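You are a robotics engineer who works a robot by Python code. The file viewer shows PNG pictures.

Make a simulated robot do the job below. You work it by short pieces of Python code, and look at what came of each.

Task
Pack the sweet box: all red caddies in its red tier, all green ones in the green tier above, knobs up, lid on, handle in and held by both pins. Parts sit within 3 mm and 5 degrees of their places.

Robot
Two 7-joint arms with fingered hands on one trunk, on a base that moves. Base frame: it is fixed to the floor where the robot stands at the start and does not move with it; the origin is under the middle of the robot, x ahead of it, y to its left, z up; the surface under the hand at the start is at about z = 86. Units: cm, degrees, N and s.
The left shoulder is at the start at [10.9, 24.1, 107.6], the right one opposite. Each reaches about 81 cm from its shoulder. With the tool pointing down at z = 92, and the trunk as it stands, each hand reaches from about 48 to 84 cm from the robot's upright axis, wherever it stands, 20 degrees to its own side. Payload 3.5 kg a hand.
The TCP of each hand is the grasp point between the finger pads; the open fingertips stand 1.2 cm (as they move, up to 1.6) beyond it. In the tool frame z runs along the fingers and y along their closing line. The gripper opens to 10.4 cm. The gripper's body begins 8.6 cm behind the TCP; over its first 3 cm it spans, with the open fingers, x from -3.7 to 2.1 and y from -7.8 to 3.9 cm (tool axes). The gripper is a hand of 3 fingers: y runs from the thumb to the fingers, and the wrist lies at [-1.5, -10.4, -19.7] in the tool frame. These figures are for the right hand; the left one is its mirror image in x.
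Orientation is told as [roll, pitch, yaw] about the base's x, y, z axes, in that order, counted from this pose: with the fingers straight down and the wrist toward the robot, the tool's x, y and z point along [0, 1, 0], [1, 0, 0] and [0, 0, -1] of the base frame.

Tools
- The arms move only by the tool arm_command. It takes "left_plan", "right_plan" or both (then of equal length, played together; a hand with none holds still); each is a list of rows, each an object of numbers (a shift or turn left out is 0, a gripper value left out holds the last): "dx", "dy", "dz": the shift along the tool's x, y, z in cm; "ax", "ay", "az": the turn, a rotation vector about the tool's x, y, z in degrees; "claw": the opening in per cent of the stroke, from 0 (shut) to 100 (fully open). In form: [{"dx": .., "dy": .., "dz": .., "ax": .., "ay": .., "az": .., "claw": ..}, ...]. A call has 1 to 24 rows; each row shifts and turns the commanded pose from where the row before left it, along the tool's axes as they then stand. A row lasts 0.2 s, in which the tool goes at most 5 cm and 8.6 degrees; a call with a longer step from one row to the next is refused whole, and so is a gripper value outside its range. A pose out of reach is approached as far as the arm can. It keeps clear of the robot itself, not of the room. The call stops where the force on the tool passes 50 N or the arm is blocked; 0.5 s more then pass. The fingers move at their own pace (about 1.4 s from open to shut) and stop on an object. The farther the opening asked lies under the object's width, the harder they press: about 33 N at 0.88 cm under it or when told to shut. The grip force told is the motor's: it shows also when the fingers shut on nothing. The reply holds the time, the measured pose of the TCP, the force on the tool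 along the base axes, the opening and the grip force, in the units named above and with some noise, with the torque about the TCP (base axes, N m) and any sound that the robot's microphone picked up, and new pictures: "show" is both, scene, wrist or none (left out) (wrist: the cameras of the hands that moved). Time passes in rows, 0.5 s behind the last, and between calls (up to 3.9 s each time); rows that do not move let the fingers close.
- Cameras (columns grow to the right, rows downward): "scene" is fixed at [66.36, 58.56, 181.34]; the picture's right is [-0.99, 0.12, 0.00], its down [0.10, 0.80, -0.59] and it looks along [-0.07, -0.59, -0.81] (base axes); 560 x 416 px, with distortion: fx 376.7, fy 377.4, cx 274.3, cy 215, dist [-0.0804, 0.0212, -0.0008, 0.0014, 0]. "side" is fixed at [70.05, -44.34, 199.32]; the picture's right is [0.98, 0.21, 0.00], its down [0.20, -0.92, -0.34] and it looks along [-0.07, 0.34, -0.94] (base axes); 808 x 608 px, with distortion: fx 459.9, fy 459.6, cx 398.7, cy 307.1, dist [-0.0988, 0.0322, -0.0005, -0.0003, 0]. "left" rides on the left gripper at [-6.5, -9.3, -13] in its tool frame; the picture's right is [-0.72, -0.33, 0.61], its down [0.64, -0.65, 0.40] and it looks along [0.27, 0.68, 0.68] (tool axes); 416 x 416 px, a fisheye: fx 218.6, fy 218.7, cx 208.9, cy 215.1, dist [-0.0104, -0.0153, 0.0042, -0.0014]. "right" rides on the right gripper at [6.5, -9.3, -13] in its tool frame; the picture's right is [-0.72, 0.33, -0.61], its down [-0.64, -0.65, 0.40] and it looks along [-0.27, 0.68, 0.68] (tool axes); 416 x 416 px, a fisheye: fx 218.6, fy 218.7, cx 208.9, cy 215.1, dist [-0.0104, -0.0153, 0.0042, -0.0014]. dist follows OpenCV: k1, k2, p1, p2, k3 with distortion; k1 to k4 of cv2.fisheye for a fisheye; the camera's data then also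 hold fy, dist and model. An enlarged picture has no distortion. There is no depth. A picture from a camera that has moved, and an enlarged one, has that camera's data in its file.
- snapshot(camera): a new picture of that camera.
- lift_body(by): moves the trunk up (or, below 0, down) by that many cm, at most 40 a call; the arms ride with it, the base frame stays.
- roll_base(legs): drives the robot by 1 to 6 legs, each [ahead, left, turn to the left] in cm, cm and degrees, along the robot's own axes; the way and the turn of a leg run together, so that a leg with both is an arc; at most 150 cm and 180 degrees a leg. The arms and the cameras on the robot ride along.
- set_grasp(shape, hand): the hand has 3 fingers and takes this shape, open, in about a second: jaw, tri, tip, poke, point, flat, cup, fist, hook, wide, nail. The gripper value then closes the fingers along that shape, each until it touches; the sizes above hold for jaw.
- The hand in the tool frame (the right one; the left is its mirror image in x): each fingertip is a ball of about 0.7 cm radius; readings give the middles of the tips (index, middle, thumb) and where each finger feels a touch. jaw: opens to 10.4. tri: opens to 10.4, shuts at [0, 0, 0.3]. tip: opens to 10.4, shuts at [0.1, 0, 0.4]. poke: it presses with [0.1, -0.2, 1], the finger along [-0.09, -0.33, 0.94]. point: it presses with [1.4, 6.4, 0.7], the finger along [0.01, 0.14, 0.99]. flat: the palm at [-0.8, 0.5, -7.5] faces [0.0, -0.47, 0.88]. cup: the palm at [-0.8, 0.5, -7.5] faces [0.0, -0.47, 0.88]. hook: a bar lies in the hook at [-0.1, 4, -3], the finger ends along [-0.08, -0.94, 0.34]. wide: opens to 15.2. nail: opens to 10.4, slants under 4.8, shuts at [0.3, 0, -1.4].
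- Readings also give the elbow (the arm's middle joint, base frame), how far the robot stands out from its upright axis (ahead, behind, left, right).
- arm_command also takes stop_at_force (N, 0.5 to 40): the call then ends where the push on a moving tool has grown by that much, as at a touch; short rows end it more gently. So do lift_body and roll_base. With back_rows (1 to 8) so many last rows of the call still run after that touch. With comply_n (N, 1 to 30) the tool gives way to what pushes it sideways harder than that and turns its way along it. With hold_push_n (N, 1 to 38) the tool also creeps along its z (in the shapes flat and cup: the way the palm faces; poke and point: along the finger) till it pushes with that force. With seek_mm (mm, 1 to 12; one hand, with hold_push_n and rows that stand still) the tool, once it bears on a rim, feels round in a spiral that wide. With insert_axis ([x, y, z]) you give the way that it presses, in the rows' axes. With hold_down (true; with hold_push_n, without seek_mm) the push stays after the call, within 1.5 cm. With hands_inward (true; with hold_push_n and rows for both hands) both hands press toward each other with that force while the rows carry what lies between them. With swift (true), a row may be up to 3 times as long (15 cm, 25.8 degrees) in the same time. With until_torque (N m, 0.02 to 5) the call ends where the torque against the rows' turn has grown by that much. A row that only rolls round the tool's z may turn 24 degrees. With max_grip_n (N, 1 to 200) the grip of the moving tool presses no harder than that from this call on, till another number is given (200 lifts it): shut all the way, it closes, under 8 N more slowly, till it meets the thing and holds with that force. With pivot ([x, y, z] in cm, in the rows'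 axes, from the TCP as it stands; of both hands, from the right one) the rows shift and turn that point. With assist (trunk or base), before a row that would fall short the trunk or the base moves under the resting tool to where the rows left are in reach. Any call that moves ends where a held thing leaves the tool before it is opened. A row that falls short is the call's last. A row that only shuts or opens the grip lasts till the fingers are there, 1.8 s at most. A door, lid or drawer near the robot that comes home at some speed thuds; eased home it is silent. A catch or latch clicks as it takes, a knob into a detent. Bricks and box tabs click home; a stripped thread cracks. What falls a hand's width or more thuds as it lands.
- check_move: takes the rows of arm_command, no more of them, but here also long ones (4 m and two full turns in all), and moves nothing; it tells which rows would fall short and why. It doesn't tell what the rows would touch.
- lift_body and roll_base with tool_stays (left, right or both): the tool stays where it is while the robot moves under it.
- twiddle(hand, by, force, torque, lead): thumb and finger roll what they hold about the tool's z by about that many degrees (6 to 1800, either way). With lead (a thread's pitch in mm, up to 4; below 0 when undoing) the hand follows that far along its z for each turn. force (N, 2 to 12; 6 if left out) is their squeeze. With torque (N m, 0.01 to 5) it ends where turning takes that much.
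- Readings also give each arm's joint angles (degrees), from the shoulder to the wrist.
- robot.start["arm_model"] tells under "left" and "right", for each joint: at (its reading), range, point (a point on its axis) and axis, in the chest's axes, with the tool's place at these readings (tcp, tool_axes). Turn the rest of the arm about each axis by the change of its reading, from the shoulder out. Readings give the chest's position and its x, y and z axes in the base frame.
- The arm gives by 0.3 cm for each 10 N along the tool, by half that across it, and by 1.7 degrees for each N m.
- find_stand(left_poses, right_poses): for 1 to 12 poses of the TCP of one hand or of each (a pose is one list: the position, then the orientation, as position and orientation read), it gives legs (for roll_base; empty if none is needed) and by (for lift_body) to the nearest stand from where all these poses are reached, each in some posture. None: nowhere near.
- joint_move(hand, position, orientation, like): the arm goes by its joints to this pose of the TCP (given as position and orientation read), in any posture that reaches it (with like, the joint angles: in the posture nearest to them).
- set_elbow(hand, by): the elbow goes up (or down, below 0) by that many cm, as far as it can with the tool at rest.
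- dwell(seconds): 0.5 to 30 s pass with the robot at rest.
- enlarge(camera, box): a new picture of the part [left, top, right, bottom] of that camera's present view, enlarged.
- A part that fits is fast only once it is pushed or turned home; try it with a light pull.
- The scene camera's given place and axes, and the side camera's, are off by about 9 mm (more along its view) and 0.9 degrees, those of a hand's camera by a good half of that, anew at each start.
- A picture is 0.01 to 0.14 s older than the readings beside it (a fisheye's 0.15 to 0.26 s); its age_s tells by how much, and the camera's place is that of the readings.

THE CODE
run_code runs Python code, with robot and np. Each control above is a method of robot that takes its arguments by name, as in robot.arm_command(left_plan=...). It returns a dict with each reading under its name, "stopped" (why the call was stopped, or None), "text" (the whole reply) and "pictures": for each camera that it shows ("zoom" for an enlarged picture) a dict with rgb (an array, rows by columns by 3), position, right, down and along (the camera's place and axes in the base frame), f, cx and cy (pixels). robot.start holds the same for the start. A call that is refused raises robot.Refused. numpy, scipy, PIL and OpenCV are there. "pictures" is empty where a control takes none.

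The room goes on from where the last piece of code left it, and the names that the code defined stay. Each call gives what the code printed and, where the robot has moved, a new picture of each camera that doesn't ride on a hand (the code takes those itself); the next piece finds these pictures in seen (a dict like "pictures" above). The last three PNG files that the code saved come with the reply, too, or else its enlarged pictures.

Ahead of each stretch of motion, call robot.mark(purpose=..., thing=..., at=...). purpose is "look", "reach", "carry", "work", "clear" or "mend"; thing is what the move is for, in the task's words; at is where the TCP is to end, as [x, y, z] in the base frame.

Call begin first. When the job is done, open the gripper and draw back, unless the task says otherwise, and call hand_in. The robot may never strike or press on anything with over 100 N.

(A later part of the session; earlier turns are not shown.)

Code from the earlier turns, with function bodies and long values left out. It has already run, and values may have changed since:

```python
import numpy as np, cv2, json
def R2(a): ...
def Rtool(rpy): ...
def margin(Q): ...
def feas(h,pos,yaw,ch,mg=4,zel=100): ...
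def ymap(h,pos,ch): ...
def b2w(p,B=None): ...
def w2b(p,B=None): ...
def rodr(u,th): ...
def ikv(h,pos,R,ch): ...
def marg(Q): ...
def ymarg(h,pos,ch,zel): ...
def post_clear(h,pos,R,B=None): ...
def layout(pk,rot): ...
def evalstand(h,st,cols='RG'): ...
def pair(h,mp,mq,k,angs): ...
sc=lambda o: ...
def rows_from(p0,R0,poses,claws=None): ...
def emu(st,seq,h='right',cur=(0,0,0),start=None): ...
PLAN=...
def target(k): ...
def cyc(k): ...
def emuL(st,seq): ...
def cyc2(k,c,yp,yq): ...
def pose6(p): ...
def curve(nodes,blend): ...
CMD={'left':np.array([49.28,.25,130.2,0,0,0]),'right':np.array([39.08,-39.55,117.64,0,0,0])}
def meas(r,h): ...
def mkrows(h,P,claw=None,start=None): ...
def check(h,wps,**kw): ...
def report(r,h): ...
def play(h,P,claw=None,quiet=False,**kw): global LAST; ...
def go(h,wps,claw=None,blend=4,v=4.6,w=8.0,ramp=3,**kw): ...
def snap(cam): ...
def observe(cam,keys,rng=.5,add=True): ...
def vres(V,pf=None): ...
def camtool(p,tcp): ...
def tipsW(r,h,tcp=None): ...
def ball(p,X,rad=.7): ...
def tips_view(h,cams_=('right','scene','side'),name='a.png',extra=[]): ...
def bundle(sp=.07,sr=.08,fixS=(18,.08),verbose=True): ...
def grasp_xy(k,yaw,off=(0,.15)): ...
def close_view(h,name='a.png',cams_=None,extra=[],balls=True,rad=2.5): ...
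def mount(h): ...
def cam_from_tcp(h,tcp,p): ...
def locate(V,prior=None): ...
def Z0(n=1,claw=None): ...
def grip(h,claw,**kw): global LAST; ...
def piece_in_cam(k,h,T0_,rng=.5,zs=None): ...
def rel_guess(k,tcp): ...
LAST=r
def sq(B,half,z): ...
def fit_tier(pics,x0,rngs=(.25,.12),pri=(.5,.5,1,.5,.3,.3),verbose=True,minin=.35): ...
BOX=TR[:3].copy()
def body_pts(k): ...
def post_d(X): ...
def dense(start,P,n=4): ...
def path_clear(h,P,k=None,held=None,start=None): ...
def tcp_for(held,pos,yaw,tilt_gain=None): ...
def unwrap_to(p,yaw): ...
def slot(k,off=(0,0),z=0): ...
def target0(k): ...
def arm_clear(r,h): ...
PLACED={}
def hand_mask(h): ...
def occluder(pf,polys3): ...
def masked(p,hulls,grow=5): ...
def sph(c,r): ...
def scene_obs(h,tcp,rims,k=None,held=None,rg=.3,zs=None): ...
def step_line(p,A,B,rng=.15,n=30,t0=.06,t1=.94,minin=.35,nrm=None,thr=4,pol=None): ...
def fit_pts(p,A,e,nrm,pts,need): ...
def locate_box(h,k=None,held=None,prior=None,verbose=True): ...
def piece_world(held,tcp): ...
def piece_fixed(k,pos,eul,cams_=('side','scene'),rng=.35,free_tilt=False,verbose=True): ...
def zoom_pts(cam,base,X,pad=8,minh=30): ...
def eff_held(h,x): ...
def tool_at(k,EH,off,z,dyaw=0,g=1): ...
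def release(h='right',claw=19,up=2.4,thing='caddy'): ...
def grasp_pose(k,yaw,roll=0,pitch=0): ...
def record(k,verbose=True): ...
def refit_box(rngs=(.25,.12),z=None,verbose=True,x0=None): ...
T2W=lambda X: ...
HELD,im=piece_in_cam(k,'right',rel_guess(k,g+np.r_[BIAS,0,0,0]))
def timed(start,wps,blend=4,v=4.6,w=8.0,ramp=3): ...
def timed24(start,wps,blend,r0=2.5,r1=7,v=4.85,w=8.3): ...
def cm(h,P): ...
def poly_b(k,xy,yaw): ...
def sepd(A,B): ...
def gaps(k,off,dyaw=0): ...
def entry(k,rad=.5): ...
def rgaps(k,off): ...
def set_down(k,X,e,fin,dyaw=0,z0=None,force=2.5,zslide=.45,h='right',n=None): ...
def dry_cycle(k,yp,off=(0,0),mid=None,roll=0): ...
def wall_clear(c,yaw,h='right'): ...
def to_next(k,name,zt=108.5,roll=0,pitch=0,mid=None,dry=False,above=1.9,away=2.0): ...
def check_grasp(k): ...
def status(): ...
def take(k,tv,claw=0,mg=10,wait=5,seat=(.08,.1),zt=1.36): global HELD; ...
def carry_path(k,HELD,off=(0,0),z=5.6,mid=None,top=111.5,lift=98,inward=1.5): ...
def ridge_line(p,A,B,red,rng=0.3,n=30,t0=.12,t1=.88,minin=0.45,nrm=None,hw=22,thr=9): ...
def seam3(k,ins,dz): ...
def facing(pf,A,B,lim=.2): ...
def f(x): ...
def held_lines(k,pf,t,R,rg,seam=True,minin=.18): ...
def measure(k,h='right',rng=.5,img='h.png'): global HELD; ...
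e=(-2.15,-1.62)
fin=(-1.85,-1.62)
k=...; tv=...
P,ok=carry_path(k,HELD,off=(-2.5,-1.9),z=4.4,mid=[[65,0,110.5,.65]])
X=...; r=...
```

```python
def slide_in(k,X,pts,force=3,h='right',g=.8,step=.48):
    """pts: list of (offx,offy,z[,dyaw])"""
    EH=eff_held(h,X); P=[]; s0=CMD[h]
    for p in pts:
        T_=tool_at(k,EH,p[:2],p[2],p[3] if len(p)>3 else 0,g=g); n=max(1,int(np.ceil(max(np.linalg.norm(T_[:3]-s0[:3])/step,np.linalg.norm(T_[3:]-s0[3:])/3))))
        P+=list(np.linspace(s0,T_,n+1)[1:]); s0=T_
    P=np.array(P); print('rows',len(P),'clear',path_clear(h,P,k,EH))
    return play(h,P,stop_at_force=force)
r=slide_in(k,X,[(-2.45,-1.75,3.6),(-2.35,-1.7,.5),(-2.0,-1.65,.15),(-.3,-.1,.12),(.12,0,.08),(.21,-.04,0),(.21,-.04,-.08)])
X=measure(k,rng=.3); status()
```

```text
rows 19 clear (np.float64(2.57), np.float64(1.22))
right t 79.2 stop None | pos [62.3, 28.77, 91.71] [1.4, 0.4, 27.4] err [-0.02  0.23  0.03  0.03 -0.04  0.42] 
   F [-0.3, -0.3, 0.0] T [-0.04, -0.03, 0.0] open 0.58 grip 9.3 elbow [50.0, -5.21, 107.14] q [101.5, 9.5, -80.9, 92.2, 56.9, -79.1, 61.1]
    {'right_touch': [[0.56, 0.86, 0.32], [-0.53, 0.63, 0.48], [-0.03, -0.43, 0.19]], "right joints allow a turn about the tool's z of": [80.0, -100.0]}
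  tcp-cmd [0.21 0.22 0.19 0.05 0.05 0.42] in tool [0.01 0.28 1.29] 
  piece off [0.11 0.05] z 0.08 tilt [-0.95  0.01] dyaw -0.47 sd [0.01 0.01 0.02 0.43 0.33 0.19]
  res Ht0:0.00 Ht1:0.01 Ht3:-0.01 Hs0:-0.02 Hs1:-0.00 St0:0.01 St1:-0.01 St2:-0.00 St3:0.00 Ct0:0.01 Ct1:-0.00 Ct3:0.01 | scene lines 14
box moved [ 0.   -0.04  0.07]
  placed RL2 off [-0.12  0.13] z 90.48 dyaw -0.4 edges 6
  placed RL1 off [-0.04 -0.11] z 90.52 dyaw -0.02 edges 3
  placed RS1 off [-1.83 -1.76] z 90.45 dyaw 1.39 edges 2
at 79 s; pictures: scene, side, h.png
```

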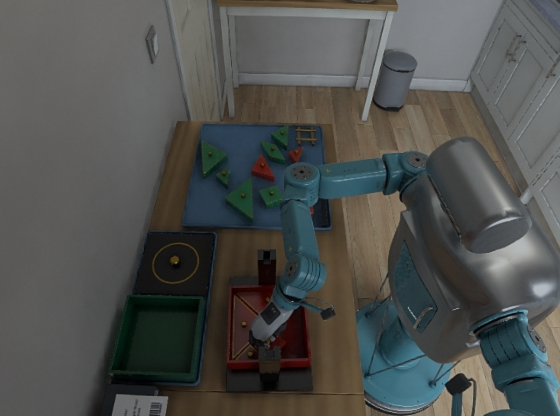

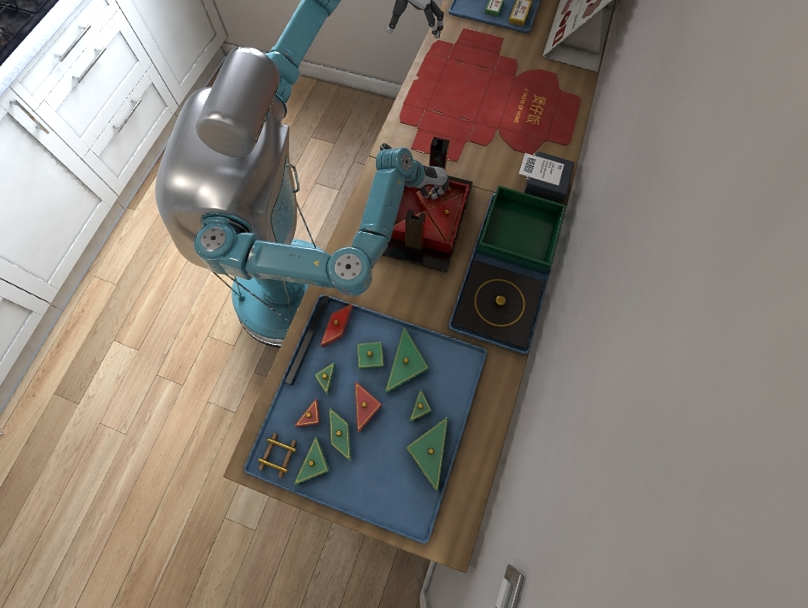

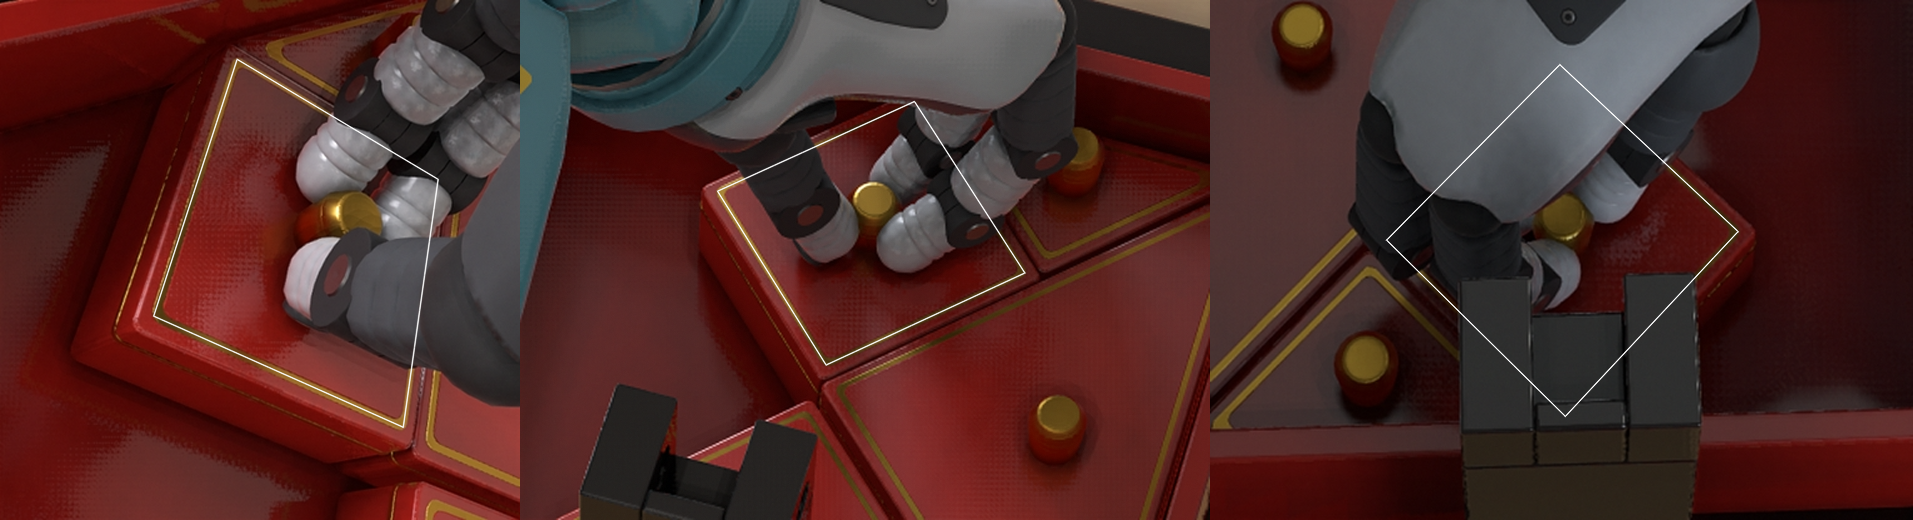

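```python
PLACED[k]=(np.r_[X[:2],X[5]],90.5); sp,sy,_=slot('RS1'); PLACED['RS1']=(np.r_[sp[:2]-[.1,.05],sy],90.5)
release(claw=15,thing='red square caddy')
for yp in (-100,-90,-80,-70,-60,-45): dry_cycle('RM',yp)
```

```text
RM -100 -> 14 post 1.5 wall 0.38 every row is in reach
RM -90 -> 24 post 1.35 wall 0.54 every row is in reach
RM -80 -> 34 post 1.43 wall 0.29 every row is in reach
RM -70 -> 44 post 1.28 wall 0.09 every row is in reach
RM -60 -> 54 post 0.78 wall -0.04 every row is in reach
RM -45 -> 69 post 0.66 wall -0.09 every row is in reach
at 81 s; pictures: scene, side
```

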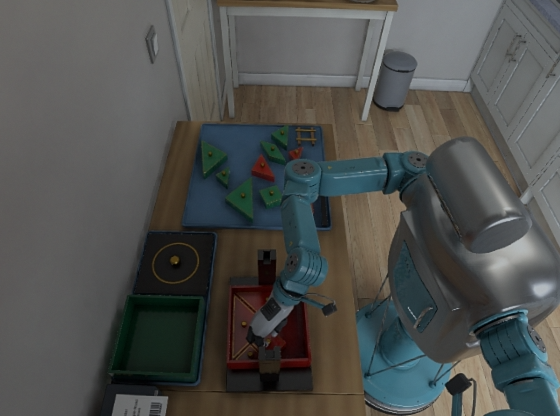

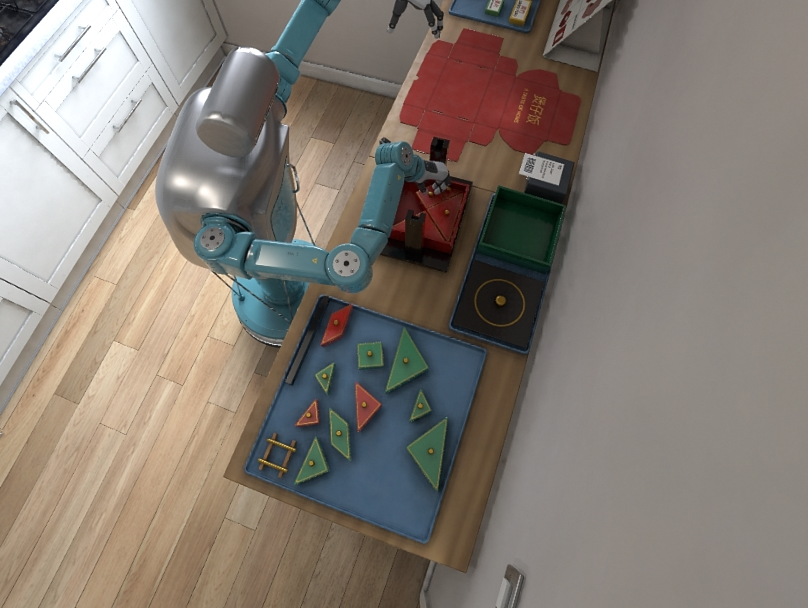

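```python
k='RM'; PLAN[k]=(270,'M',-85)
r=to_next(k,'medium red caddy',mid=[[65,2,110,0,0,-25]])
if r:
    status(); tv=check_grasp(k); tv[2]=(tv[2]+CMD['right'][2]+.05)/2
    if np.linalg.norm(rel_guess(k,tv)[0][:2])<.6:
        r=take(k,tv,claw=4,mg=8,wait=3)
        P,ok=carry_path(k,HELD,off=(.5,-.5),z=5.3,mid=[[65,0,110.5,.65]])
        if ok and r['right_grip_force']>1.5:
            robot.mark(purpose='carry',thing='medium red caddy',at=[float(v) for v in np.r_[slot(k)[0][:2],91.85]])
            r=play('right',P); X=measure(k); e,m=entry(k); print(e,m,rgaps(k,e))
```

```text
rows 21 clear 2.57 every row is in reach
right t 86.1 stop None | pos [57.45, -30.65, 92.45] [-0.3, -0.1, -84.8] err [ 0.19  0.12  0.1  -0.3  -0.1   0.2 ] 
   F [0.0, 0.0, 0.3] T [0.02, 0.0, 0.02] open 2.44 grip 0.1 elbow [30.46, -33.67, 110.93] q [135.3, 78.0, -116.5, 108.9, 63.4, -108.7, 113.0]
    {"right joints allow a turn about the tool's z of": [80.0, -220.0]}
box moved [-0.01  0.04 -0.06]
  placed RL2 off [-0.12  0.1 ] z 90.5 dyaw -0.33 edges 6
  placed RL1 off [-0.04 -0.13] z 90.5 dyaw 0.03 edges 4
  placed RS1 off [-0.09  0.  ] z 90.5 dyaw -0.37 edges 4
  placed RQ off [0.07 0.09] z 90.48 dyaw -0.5 edges 8
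  visual tcp - cmd [ 0.41  0.03  0.11 -0.23  0.08  0.25] rms 0.55 n 18 knob in tool [-0.04  0.03  3.38]
right t 88.6 stop None | pos [57.44, -30.42, 90.47] [-0.3, 0.0, -84.8] err [ 0.32  0.29  0.1  -0.3   0.    0.2 ] 
   F [-0.1, 0.2, -0.4] T [-0.01, 0.03, 0.04] open 0.92 grip 5.1 elbow [30.35, -34.06, 110.84] q [132.8, 78.6, -117.1, 109.8, 62.3, -106.5, 114.9]
    {'left_mean force': [-0.07, -0.02, 0.12], 'right_mean force': [-0.12, 0.15, -0.25], 'right_touch': [[0.45, 0.66, 0.29], [-0.43, 0.44, 0.25], [0.06, -0.6, 0.19]], "right joints allow a turn about the tool's z of": [80.0, -250.0]}
   tips [[0.86, 1.05, 0.42], [-0.85, 0.84, 0.31], [0.01, -1.2, 0.21]]
  in-hand RM edges [0, 1, 2] t [0.04 0.11 1.26] change [-0.05  0.01 -0.1   0.46  0.64  1.98] sd [0.02 0.03 0.03 0.41 0.56 0.21] rms 0.28
hover [56.79 30.21 97.09 -0.6  -0.25 31.02] rows 24 clear (np.float64(1.84), np.float64(1.79)) every row is in reach
right t 93.9 stop None | pos [56.82, 30.19, 97.15] [-0.4, 0.0, 31.3] err [ 0.03 -0.02  0.06  0.2   0.25  0.28] 
   F [-0.3, 0.1, -0.8] T [0.0, -0.02, -0.02] open 0.46 grip 0.9 elbow [47.73, -4.27, 119.48] q [129.0, 7.3, -97.9, 99.1, 78.1, -67.5, 71.6]
    {'right_touch': [[0.58, 0.53, 0.4], [-0.44, 0.45, 0.32], [-0.04, -0.63, 0.31]], "right joints allow a turn about the tool's z of": [80.0, -120.0]}
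  tcp-cmd [ 0.24  0.13  0.01 -0.05  0.22  0.31] in tool [0.03 0.08 1.38] 
  piece off [ 0.36 -0.51] z 5.22 tilt [-1.99  1.39] dyaw 10.00 sd [0.01 0.02 0.02 0.5  0.28 0.17]
  res Ht0:-0.00 Ht1:-0.00 Ht2:0.01 Hs2:-0.00 St0:-0.01 St1:0.02 St2:-0.00 Ct1:0.00 Ct2:-0.01 | scene lines 12
[0. 0.] 0.2 {'wall': 0.2, 'RS1': 0.37, 'RQ': 0.2}
at 94 s; pictures: scene, side, h.png
```

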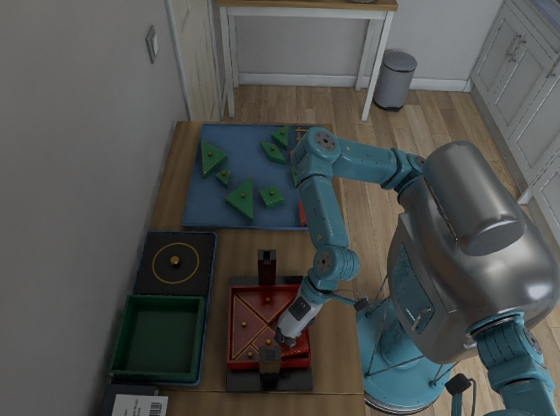

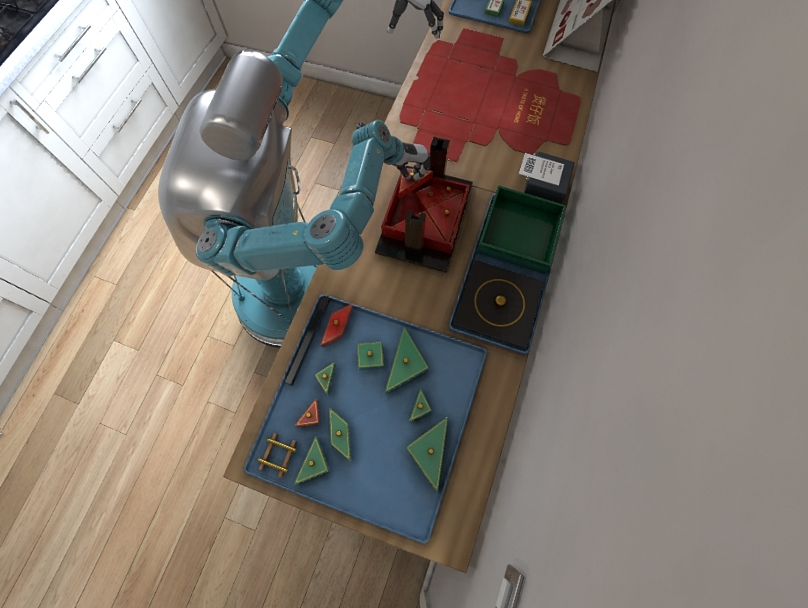

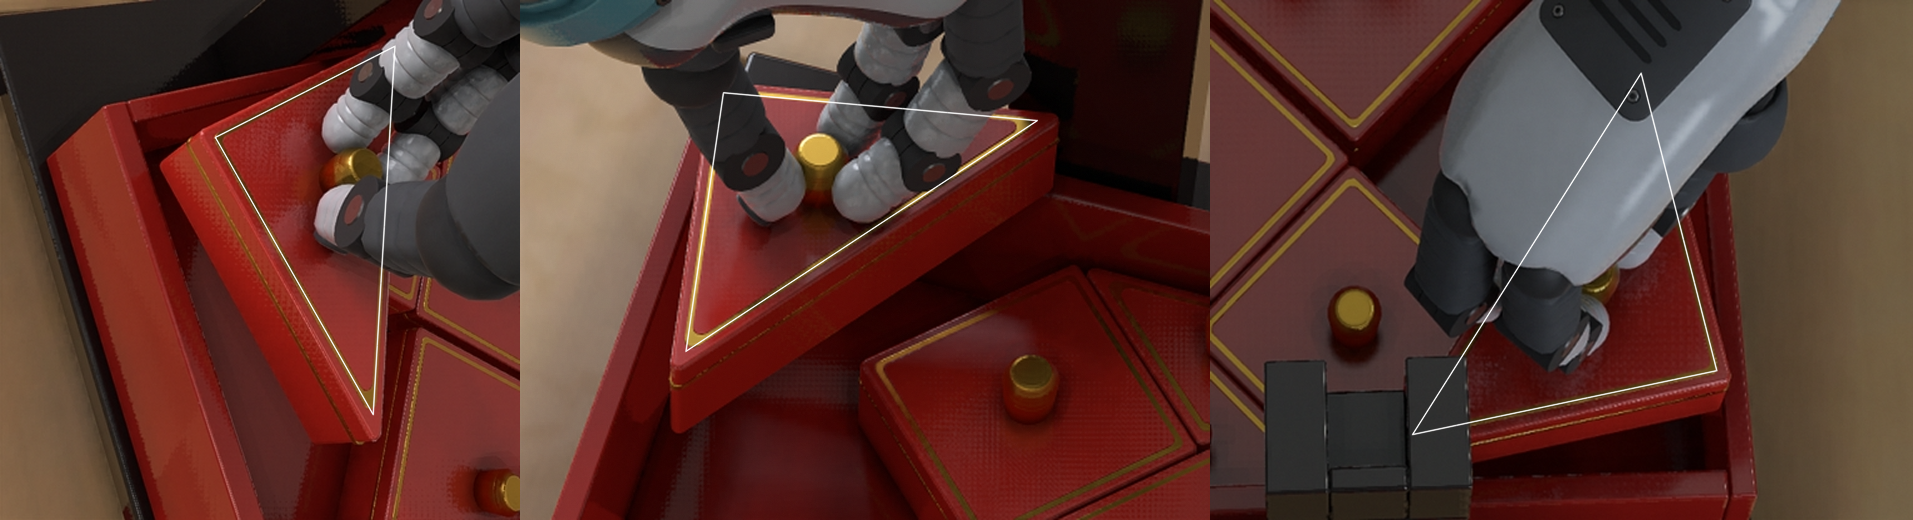

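```python
def lower_to(k,X,A,B,h='right',force=3):
    EH=eff_held(h,X); a=tool_at(k,EH,A[:2],A[2],g=.9); b=tool_at(k,EH,B[:2],B[2],g=.9)
    P=timed(CMD[h],[a,b],blend=.5,v=1.0,w=4,ramp=1.2); print(len(P),path_clear(h,P,k,EH))
    return play(h,P,stop_at_force=force)
r=lower_to(k,X,(.4,-.4,5.05),(.1,-.1,2.85)); X=measure(k,rng=.3)
```

```text
6 (np.float64(1.82), np.float64(0.73))
right t 96.0 stop None | pos [56.52, 30.63, 94.84] [1.5, -0.8, 21.1] err [-0.02 -0.01  0.12 -0.05  0.03  0.13] 
   F [-0.7, 0.0, -0.6] T [-0.02, -0.01, 0.0] open 0.48 grip 0.9 elbow [47.83, -2.59, 118.89] q [127.6, 4.5, -100.0, 100.4, 73.2, -70.9, 86.5]
    {'right_touch': [[0.71, 0.48, 0.39], [-0.27, 0.43, 0.27], [0.02, -0.61, 0.33]], "right joints allow a turn about the tool's z of": [80.0, -140.0]}
  tcp-cmd [ 0.27  0.12  0.06 -0.26  0.07  0.3 ] in tool [0.04 0.03 1.41] 
  piece off [ 0.07 -0.08] z 2.87 tilt [-1.16  2.35] dyaw 2.50 sd [0.01 0.02 0.03 0.63 0.34 0.19]
  res Ht0:0.00 Ht1:-0.00 Ht2:0.01 Hs2:-0.03 St0:0.00 St1:0.01 St2:-0.00 Ct1:0.01 Ct2:0.01 | scene lines 8
at 96 s; pictures: scene, side, h.png
```

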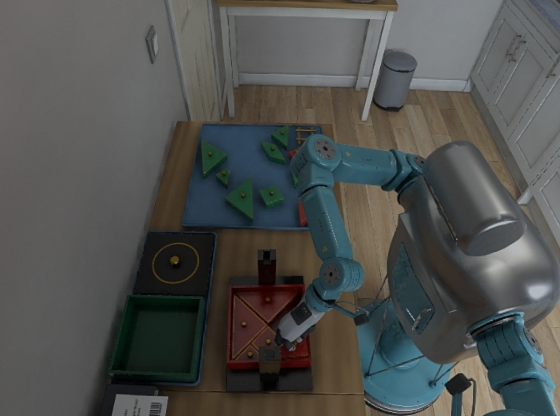

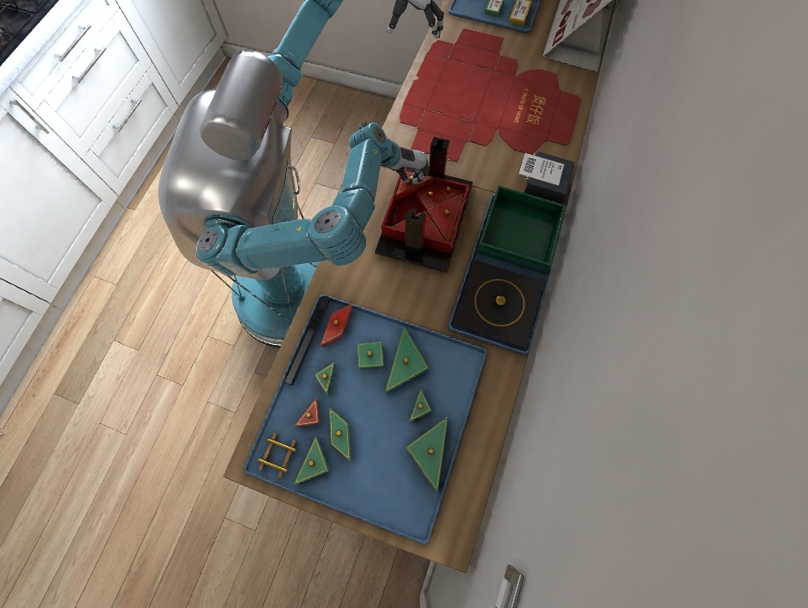

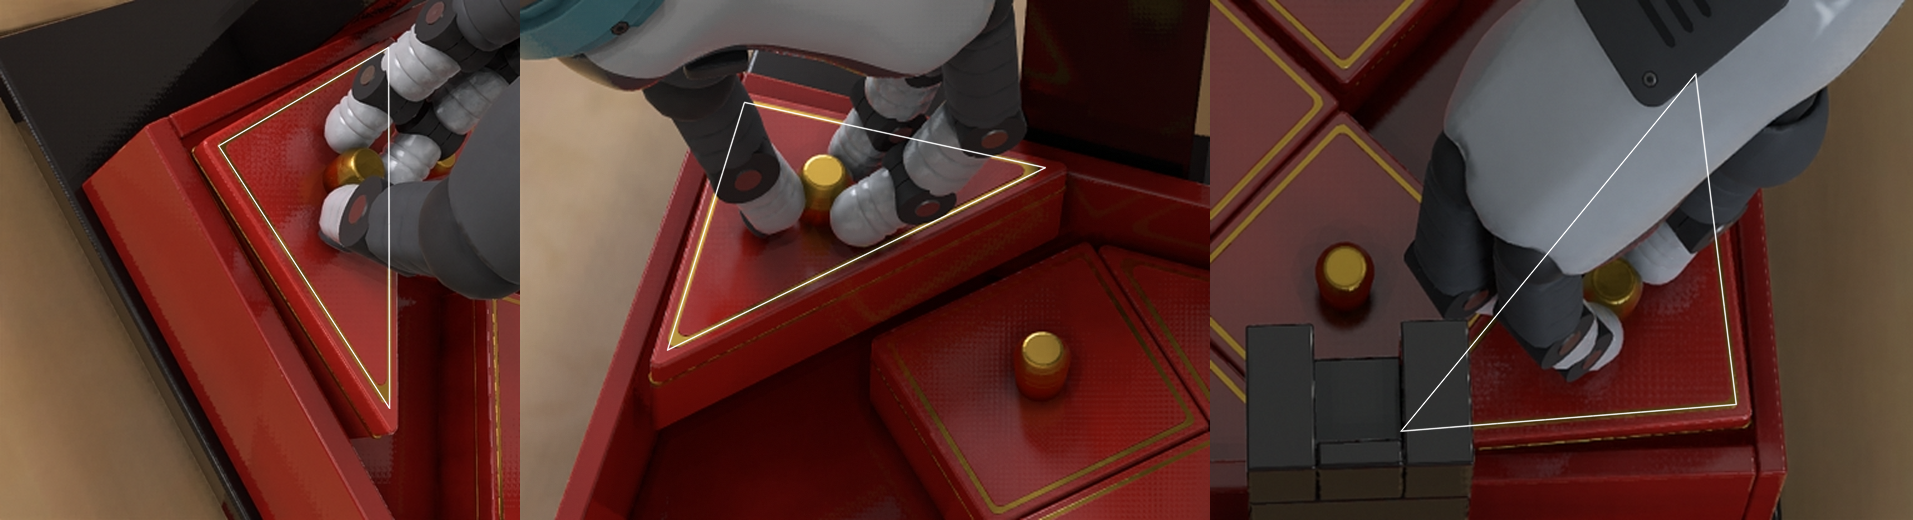

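```python
r=slide_in(k,X,[(-.12,.12,2.8,-.3),(-.14,.14,.5),(-.1,.1,.1),(-.1,.1,-.08)],force=2.5); X=measure(k,rng=.3)
```

```text
rows 9 clear (np.float64(1.82), np.float64(1.0))
right t 98.0 stop stopped in row 8 (right hand): the force on the tool changed by as much as was asked; the commanded pose now lies on the row's line, as far along as the tool got | pos [56.38, 30.98, 92.6] [3.0, -1.6, 18.4] err [0.01 0.17 0.84 0.21 0.48 0.02] 
   F [-0.9, -0.6, -2.5] T [0.01, 0.01, 0.02] open 0.55 grip 1.5 elbow [48.48, -2.39, 117.59] q [123.9, 3.9, -101.5, 102.0, 67.5, -71.4, 93.0]
    {'right_touch': [[0.67, 0.55, 0.39], [-0.34, 0.46, 0.39], [0.12, -0.58, 0.17]], "right joints allow a turn about the tool's z of": [80.0, -140.0], 'stopped in row 8 (right hand)': "the force on the tool changed by as much as was asked; the commanded pose now lies on the row's line, as far along as the tool got"}
  tcp-cmd [ 0.43  0.05  0.13  0.06 -0.11  0.05] in tool [ 0.02 -0.15  1.13] 
  piece off [-0.12  0.13] z 1.10 tilt [-1.7  -1.34] dyaw 0.04 sd [0.02 0.02 0.05 1.44 0.53 0.23]
  res Ht0:-0.01 Ht1:-0.00 St0:-0.04 St2:0.00 Ct1:-0.01 Ct2:-0.01 | scene lines 4
at 98 s; pictures: scene, side, h.png
```

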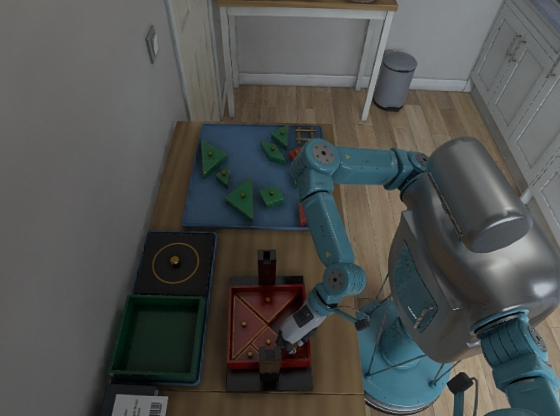

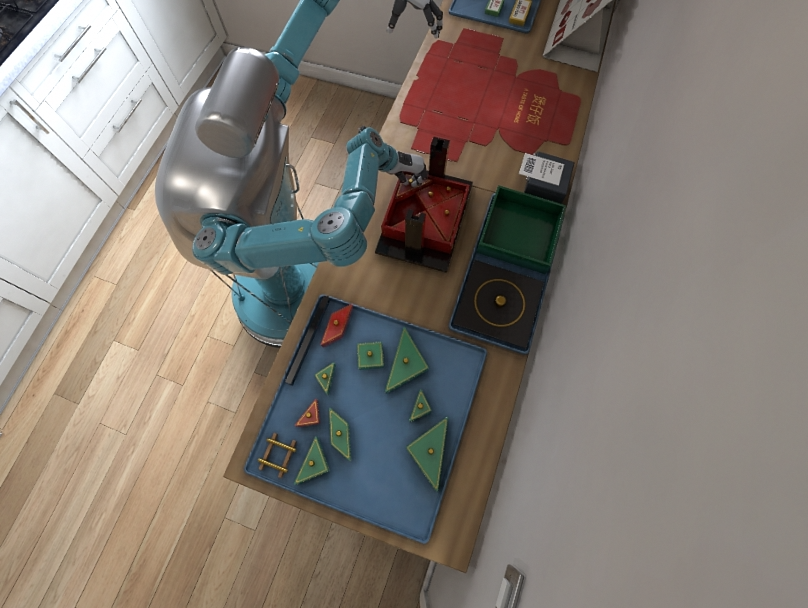

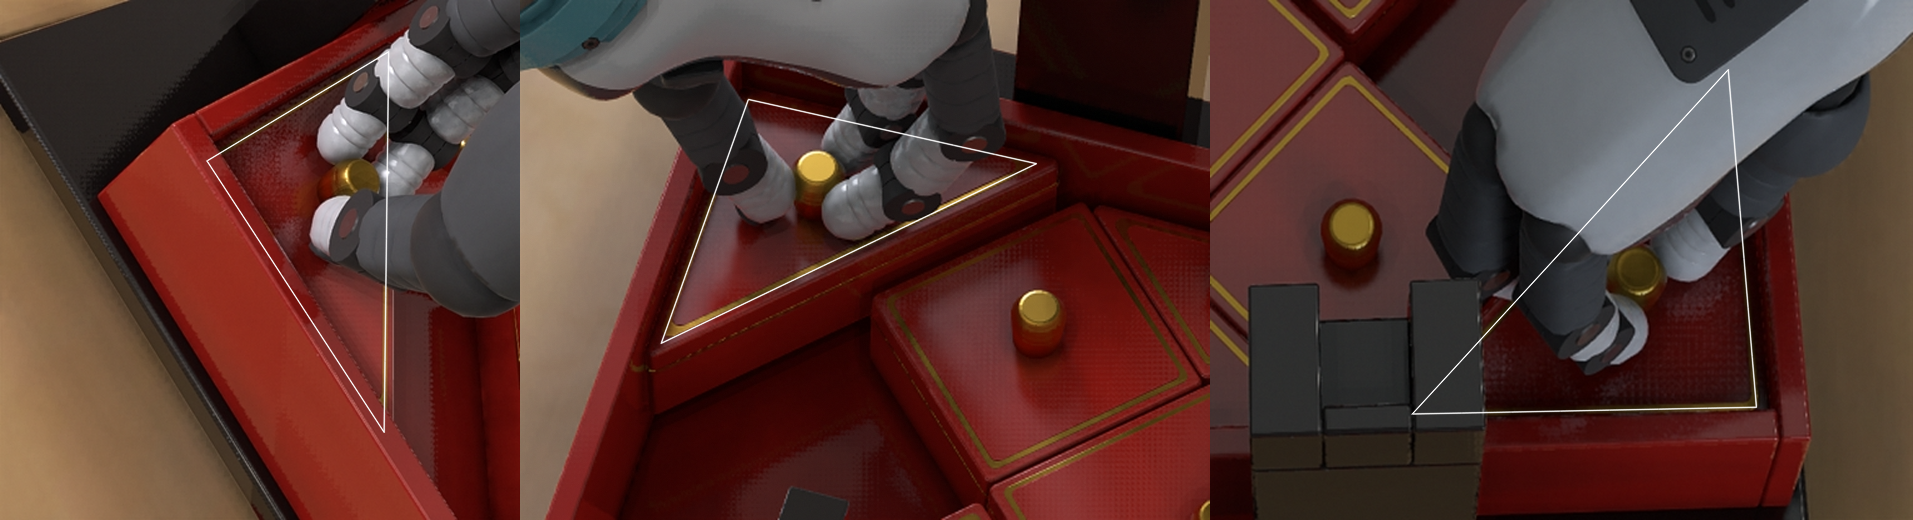

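```python
x,pics=refit_box(verbose=True); print(x[:3]-BOX)
for kk in PLACED: record(kk)
print(LAST['right_fingertips'])
close_view('right',name='h.png',balls=False,rad=6)
```

```text
tier [62.239, 24.393, -5.19, 92.65, 9.745, 9.103] [(0, 4, 0, 0.06), (0, 4, 1, 0.07), (0, 4, 2, 0.01), (0, 4, 3, -0.02), (0, 5, 0, -0.03), (0, 5, 1, -0.01), (0, 5, 2, -0.03), (0, 5, 3, 0.02), (1, 4, 0, 0.0), (1, 4, 1, -0.05), (1, 4, 2, -0.02), (1, 4, 3, -0.02), (1, 5, 0, 0.06), (1, 5, 1, 0.0), (1, 5, 2, 0.04), (1, 5, 3, 0.0)]
[0.02 0.01 0.07]
  placed RL2 off [-0.12  0.1 ] z 90.5 dyaw -0.33 edges 6
  placed RL1 off [-0.04 -0.13] z 90.5 dyaw 0.01 edges 4
  placed RS1 off [-0.1   0.01] z 90.5 dyaw -0.4 edges 4
  placed RQ off [0.07 0.08] z 90.48 dyaw -0.49 edges 7
[[0.9, 0.93, 0.5], [-0.88, 0.77, 0.47], [0.04, -1.17, 0.36]]
at 98 s; pictures: h.png
```

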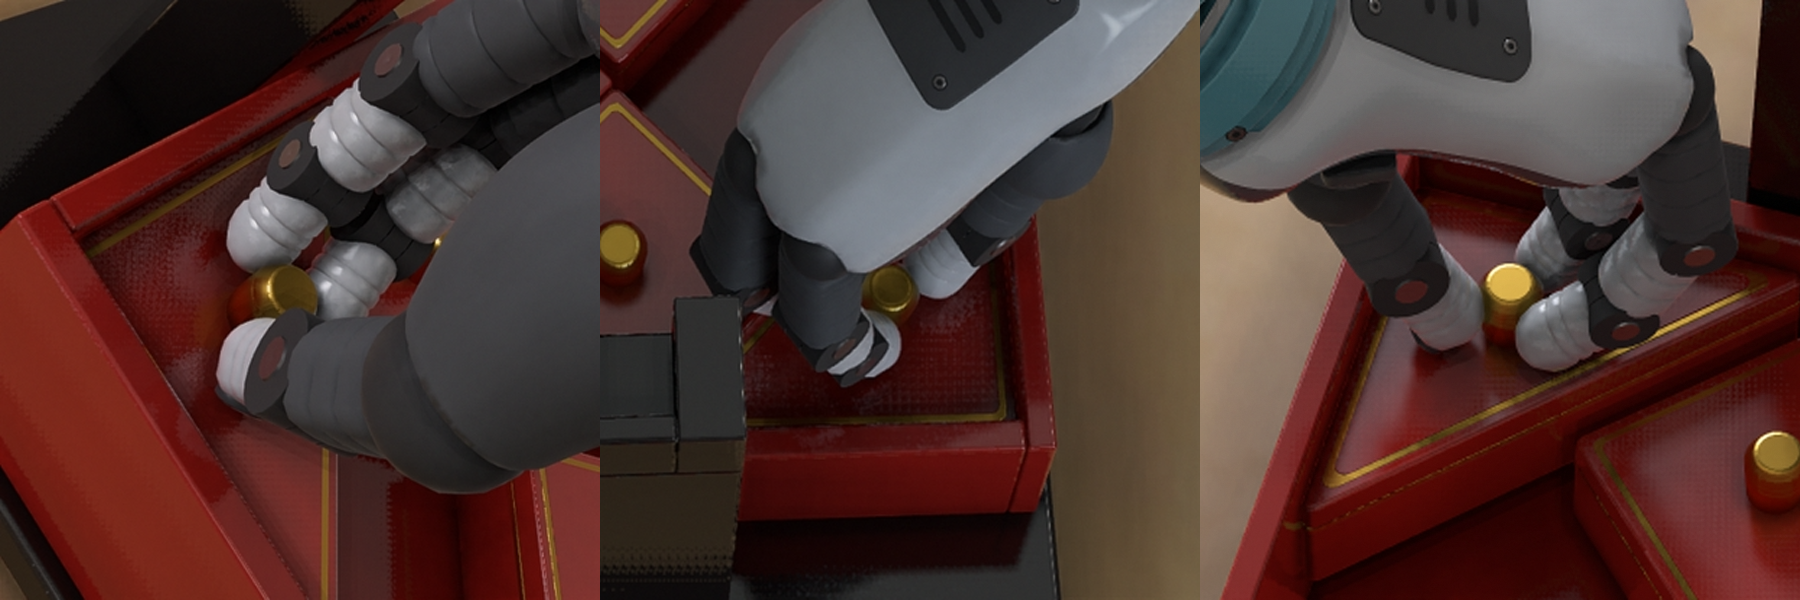

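```python
c=CMD['right'].copy(); lat=np.r_[R2(BOX[2])@[.07,-.07],0,0,0,0]; u=np.array([0,0,1.,0,0,0])
P=np.array([c+lat-u*d for d in (.1,.35,.6,.8,.95,1.05)])
r=play('right',P,stop_at_force=4); X=measure(k,rng=.3)
```

```text
right t 99.8 stop None | pos [56.42, 30.92, 91.88] [3.0, -2.0, 18.5] err [-0.02  0.02  0.33  0.   -0.4   0.1 ] 
   F [0.1, 0.2, -0.3] T [0.01, -0.03, 0.01] open 0.51 grip 2.9 elbow [48.56, -2.22, 117.2] q [123.1, 3.8, -102.3, 102.4, 66.1, -70.9, 94.0]
    {'right_touch': [[0.55, 0.48, 0.38], [-0.4, 0.45, 0.28], [0.09, -0.63, 0.38]], "right joints allow a turn about the tool's z of": [80.0, -140.0]}
  tcp-cmd [ 0.15  0.07  0.37 -0.1  -0.37  0.07] in tool [-0.05  0.07  1.4 ] 
  piece off [-0.08  0.09] z 0.02 tilt [-1.26 -0.65] dyaw -0.02 sd [0.02 0.02 0.07 2.07 0.64 0.22]
  res Ht0:-0.00 Ht1:-0.00 St0:-0.00 St2:-0.00 Ct2:0.00 | scene lines 7
at 100 s; pictures: scene, side, h.png
```

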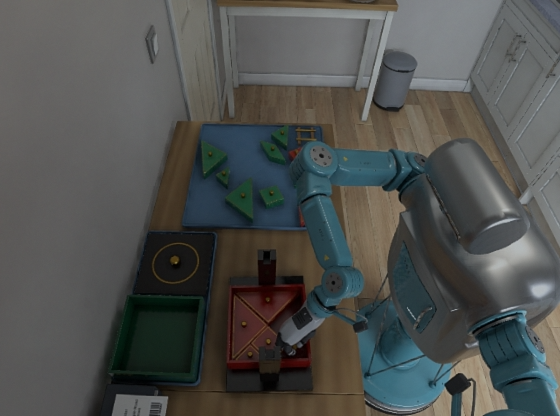

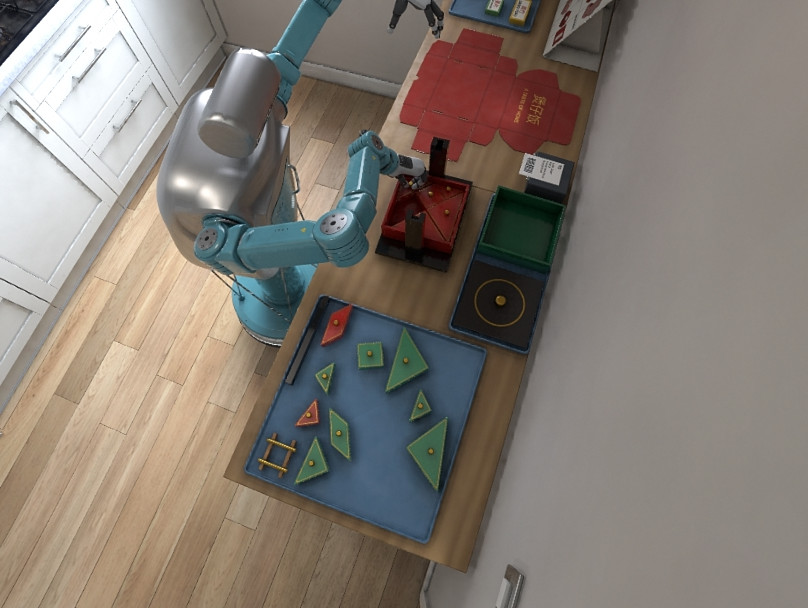

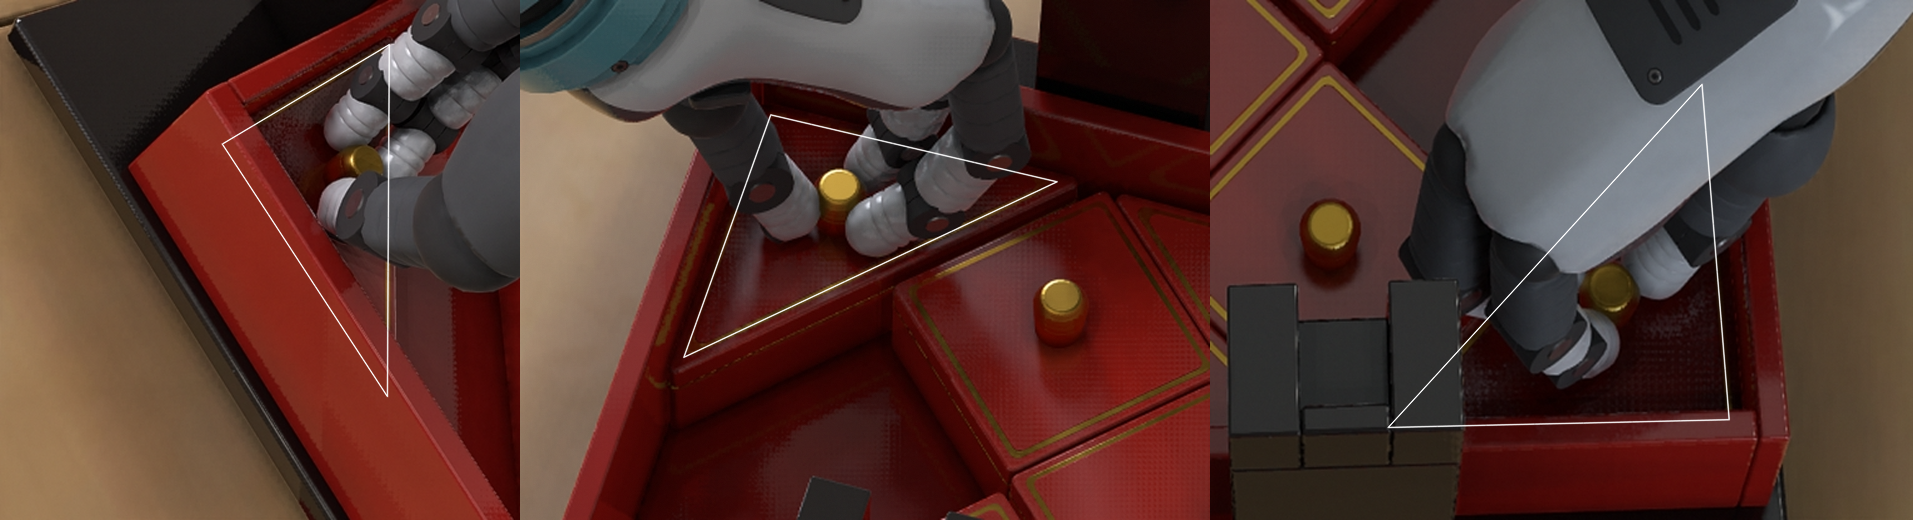

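```python
def resync(h='right',tv=None):
    """re-estimate the commanded pose from the last reading"""
    m=meas(LAST,h); CMD[h]=m.copy(); CMD[h][:3]-=[.1,.03,.05]
CMD['right'][2]+=.33; CMD['right'][4]-=.4
PLACED[k]=(np.r_[X[:2],X[5]],90.5)
release(claw=14,thing='medium red caddy')
def dry2(k,yp,m1,m2,off=(0,0),roll=0):
    PLAN[k]=PLAN[k][:2]+(yp,); c=CMD['right']; g=grasp_pose(k,yp,roll); pos,yaw,yq=slot(k,off); H=np.r_[pos+[0,0,1.35],roll,0,yq]; up=lambda p,z:np.r_[p[:2],z,p[3:]]
    S=[up(c,110)]+[np.r_[m[:3],c[3:]*(1-m[3])+g[3:]*m[3]] for m in m1]+[up(g,98.5),g,up(g,98)]+[np.r_[m[:3],g[3:]*(1-m[3])+H[3:]*m[3]] for m in m2]+[up(H,112),H]
    print(k,yp,'->',round(yq),'post',round(post_clear('right',H[:3],Rtool(H[3:])),2),'wall',round(wall_clear(w2b(pos)[0,:2],yq),2),cm('right',np.array(S)).replace('; with assist the robot looks for a place from which the rows are in reach',''))
for yp in (55,62,70,78,85): dry2('RP',yp,[[54,6,108,.8]],[[52,4,106,.5]])
```

```text
RP 55 -> 55 post 2.17 wall 0.57 every row is in reach
RP 62 -> 62 post 1.47 wall 0.8 every row is in reach
RP 70 -> 70 post 0.67 wall 1.06 every row is in reach
RP 78 -> 78 post -0.22 wall 1.05 every row is in reach
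RP 85 -> 85 post -0.92 wall 0.84 every row is in reach
at 102 s; pictures: scene, side
```

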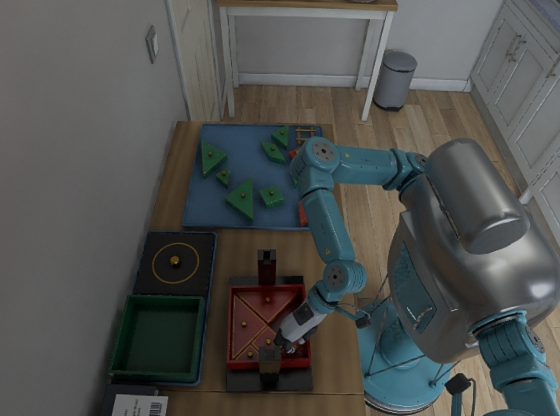

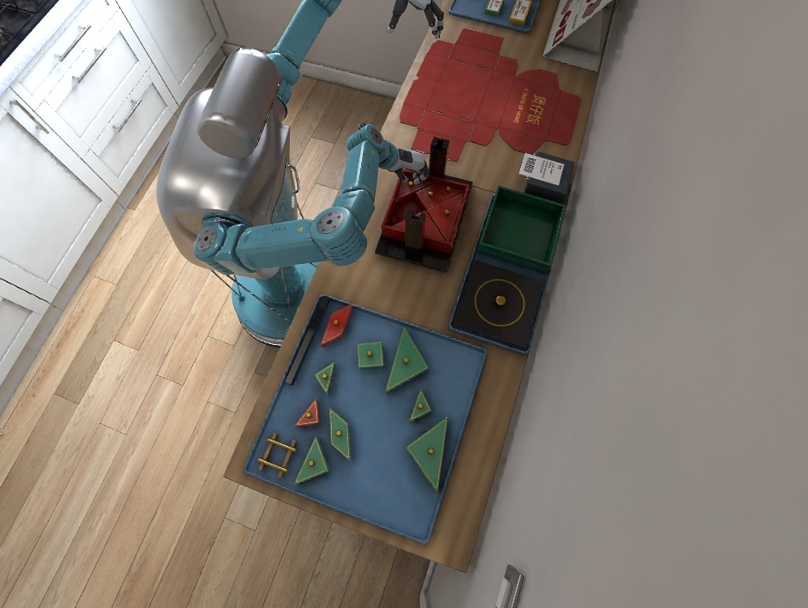

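```python
k='RP'; PLAN[k]=(270,'P',62)
r=to_next(k,'red parallelogram caddy',zt=99,mid=[[52.5,10,101,0,0,50]],away=.5)
if r:
    status(); tv=check_grasp(k); tv[2]=(tv[2]+CMD['right'][2]+.05)/2
    if np.linalg.norm(rel_guess(k,tv)[0][:2])<.6:
        r=take(k,tv,claw=0,mg=8,wait=4)
        P,ok=carry_path(k,HELD,off=(.9,.8),z=5.3,mid=[[51.5,8,101,.65]],top=100,inward=.01)
        if ok and r['right_grip_force']>1.5:
            robot.mark(purpose='carry',thing='red parallelogram caddy',at=[float(v) for v in np.r_[slot(k)[0][:2],91.85]])
            r=play('right',P); X=measure(k); e,m=entry(k,.8); print(e,m,rgaps(k,e))
```

```text
rows 15 clear 1.36 every row is in reach
right t 105.6 stop None | pos [45.75, -12.59, 92.39] [0.0, 0.0, 62.2] err [ 0.08 -0.16  0.04  0.    0.    0.2 ] 
   F [0.8, 0.0, 0.0] T [0.02, 0.07, 0.0] open 2.23 grip 0.0 elbow [18.29, -35.99, 106.74] q [119.5, 103.7, -92.9, 133.4, 112.7, -68.1, -28.6]
    {"right joints allow a turn about the tool's z of": [20.0, -180.0]}
box moved [ 0.   -0.02  0.05]
  placed RL2 off [-0.12  0.12] z 90.5 dyaw -0.38 edges 6
  placed RL1 off [-0.05 -0.11] z 90.5 dyaw -0.03 edges 4
  placed RS1 off [-0.1   0.03] z 90.5 dyaw -0.43 edges 4
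  placed RQ off [0.07 0.11] z 90.48 dyaw -0.54 edges 8
  placed RM off [-0.1   0.18] z 90.46 dyaw 0.01 edges 5
  visual tcp - cmd [ 0.03  0.01 -0.02 -0.12  0.01  0.28] rms 0.71 n 17 knob in tool [-0.24  0.33  3.24]
right t 108.1 stop None | pos [46.15, -12.34, 90.48] [0.0, 0.0, 62.2] err [0.09 0.03 0.05 0.   0.   0.2 ] 
   F [0.8, -0.4, -0.3] T [0.0, 0.02, 0.02] open 0.38 grip 6.3 elbow [18.1, -35.95, 106.69] q [117.1, 103.5, -95.3, 133.2, 110.5, -64.5, -30.2]
    {'left_mean force': [-0.09, -0.23, -0.08], 'right_mean force': [-0.07, 0.02, 0.08], 'right_touch': [[0.58, 0.63, 0.39], [-0.38, 0.43, 0.19], [0.07, -0.63, 0.21]], "right joints allow a turn about the tool's z of": [20.0, -180.0]}
   tips [[0.87, 1.03, 0.59], [-0.86, 0.63, 0.27], [-0.12, -1.04, 0.24]]
  in-hand RP edges [1, 2, 3] t [0.11 0.05 1.34] change [ 0.03 -0.05 -0.02  0.56 -0.64 -0.53] sd [0.02 0.03 0.03 0.48 0.71 0.17] rms 0.18
hover [55.97 23.24 97.17  0.32 -0.33 61.49] rows 14 clear (np.float64(2.3), np.float64(3.04)) every row is in reach
right t 111.4 stop None | pos [55.88, 23.17, 97.28] [0.2, -0.2, 61.8] err [-0.09 -0.07  0.11 -0.12  0.13  0.31] 
   F [0.3, -0.3, 0.9] T [-0.02, -0.03, -0.01] open 0.32 grip 8.1 elbow [47.39, -14.39, 116.85] q [120.9, 27.0, -93.9, 108.1, 88.7, -55.4, 29.2]
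    {'right_touch': [[0.58, 0.64, 0.44], [-0.48, 0.33, 0.38], [0.04, -0.51, 0.26]], "right joints allow a turn about the tool's z of": [170.0, -120.0]}
  tcp-cmd [ 0.13 -0.06  0.05 -0.17  0.06  0.38] in tool [0.01 0.11 1.36] 
  piece off [0.82 0.64] z 5.36 tilt [-1.46  4.05] dyaw 5.42 sd [0.01 0.02 0.03 0.8  0.28 0.12]
  res Ht1:0.01 Ht2:0.01 Ht3:0.00 Hs2:-0.01 St0:0.01 St1:-0.00 St2:-0.00 St3:0.01 Ct0:-0.00 Ct1:-0.01 Ct2:0.01 | scene lines 16
[0.13 0.2 ] 0.32 {'wall': 0.32, 'RL1': 0.33, 'RQ': 0.33, 'RM': 0.38}
at 111 s; pictures: scene, side, h.png
```

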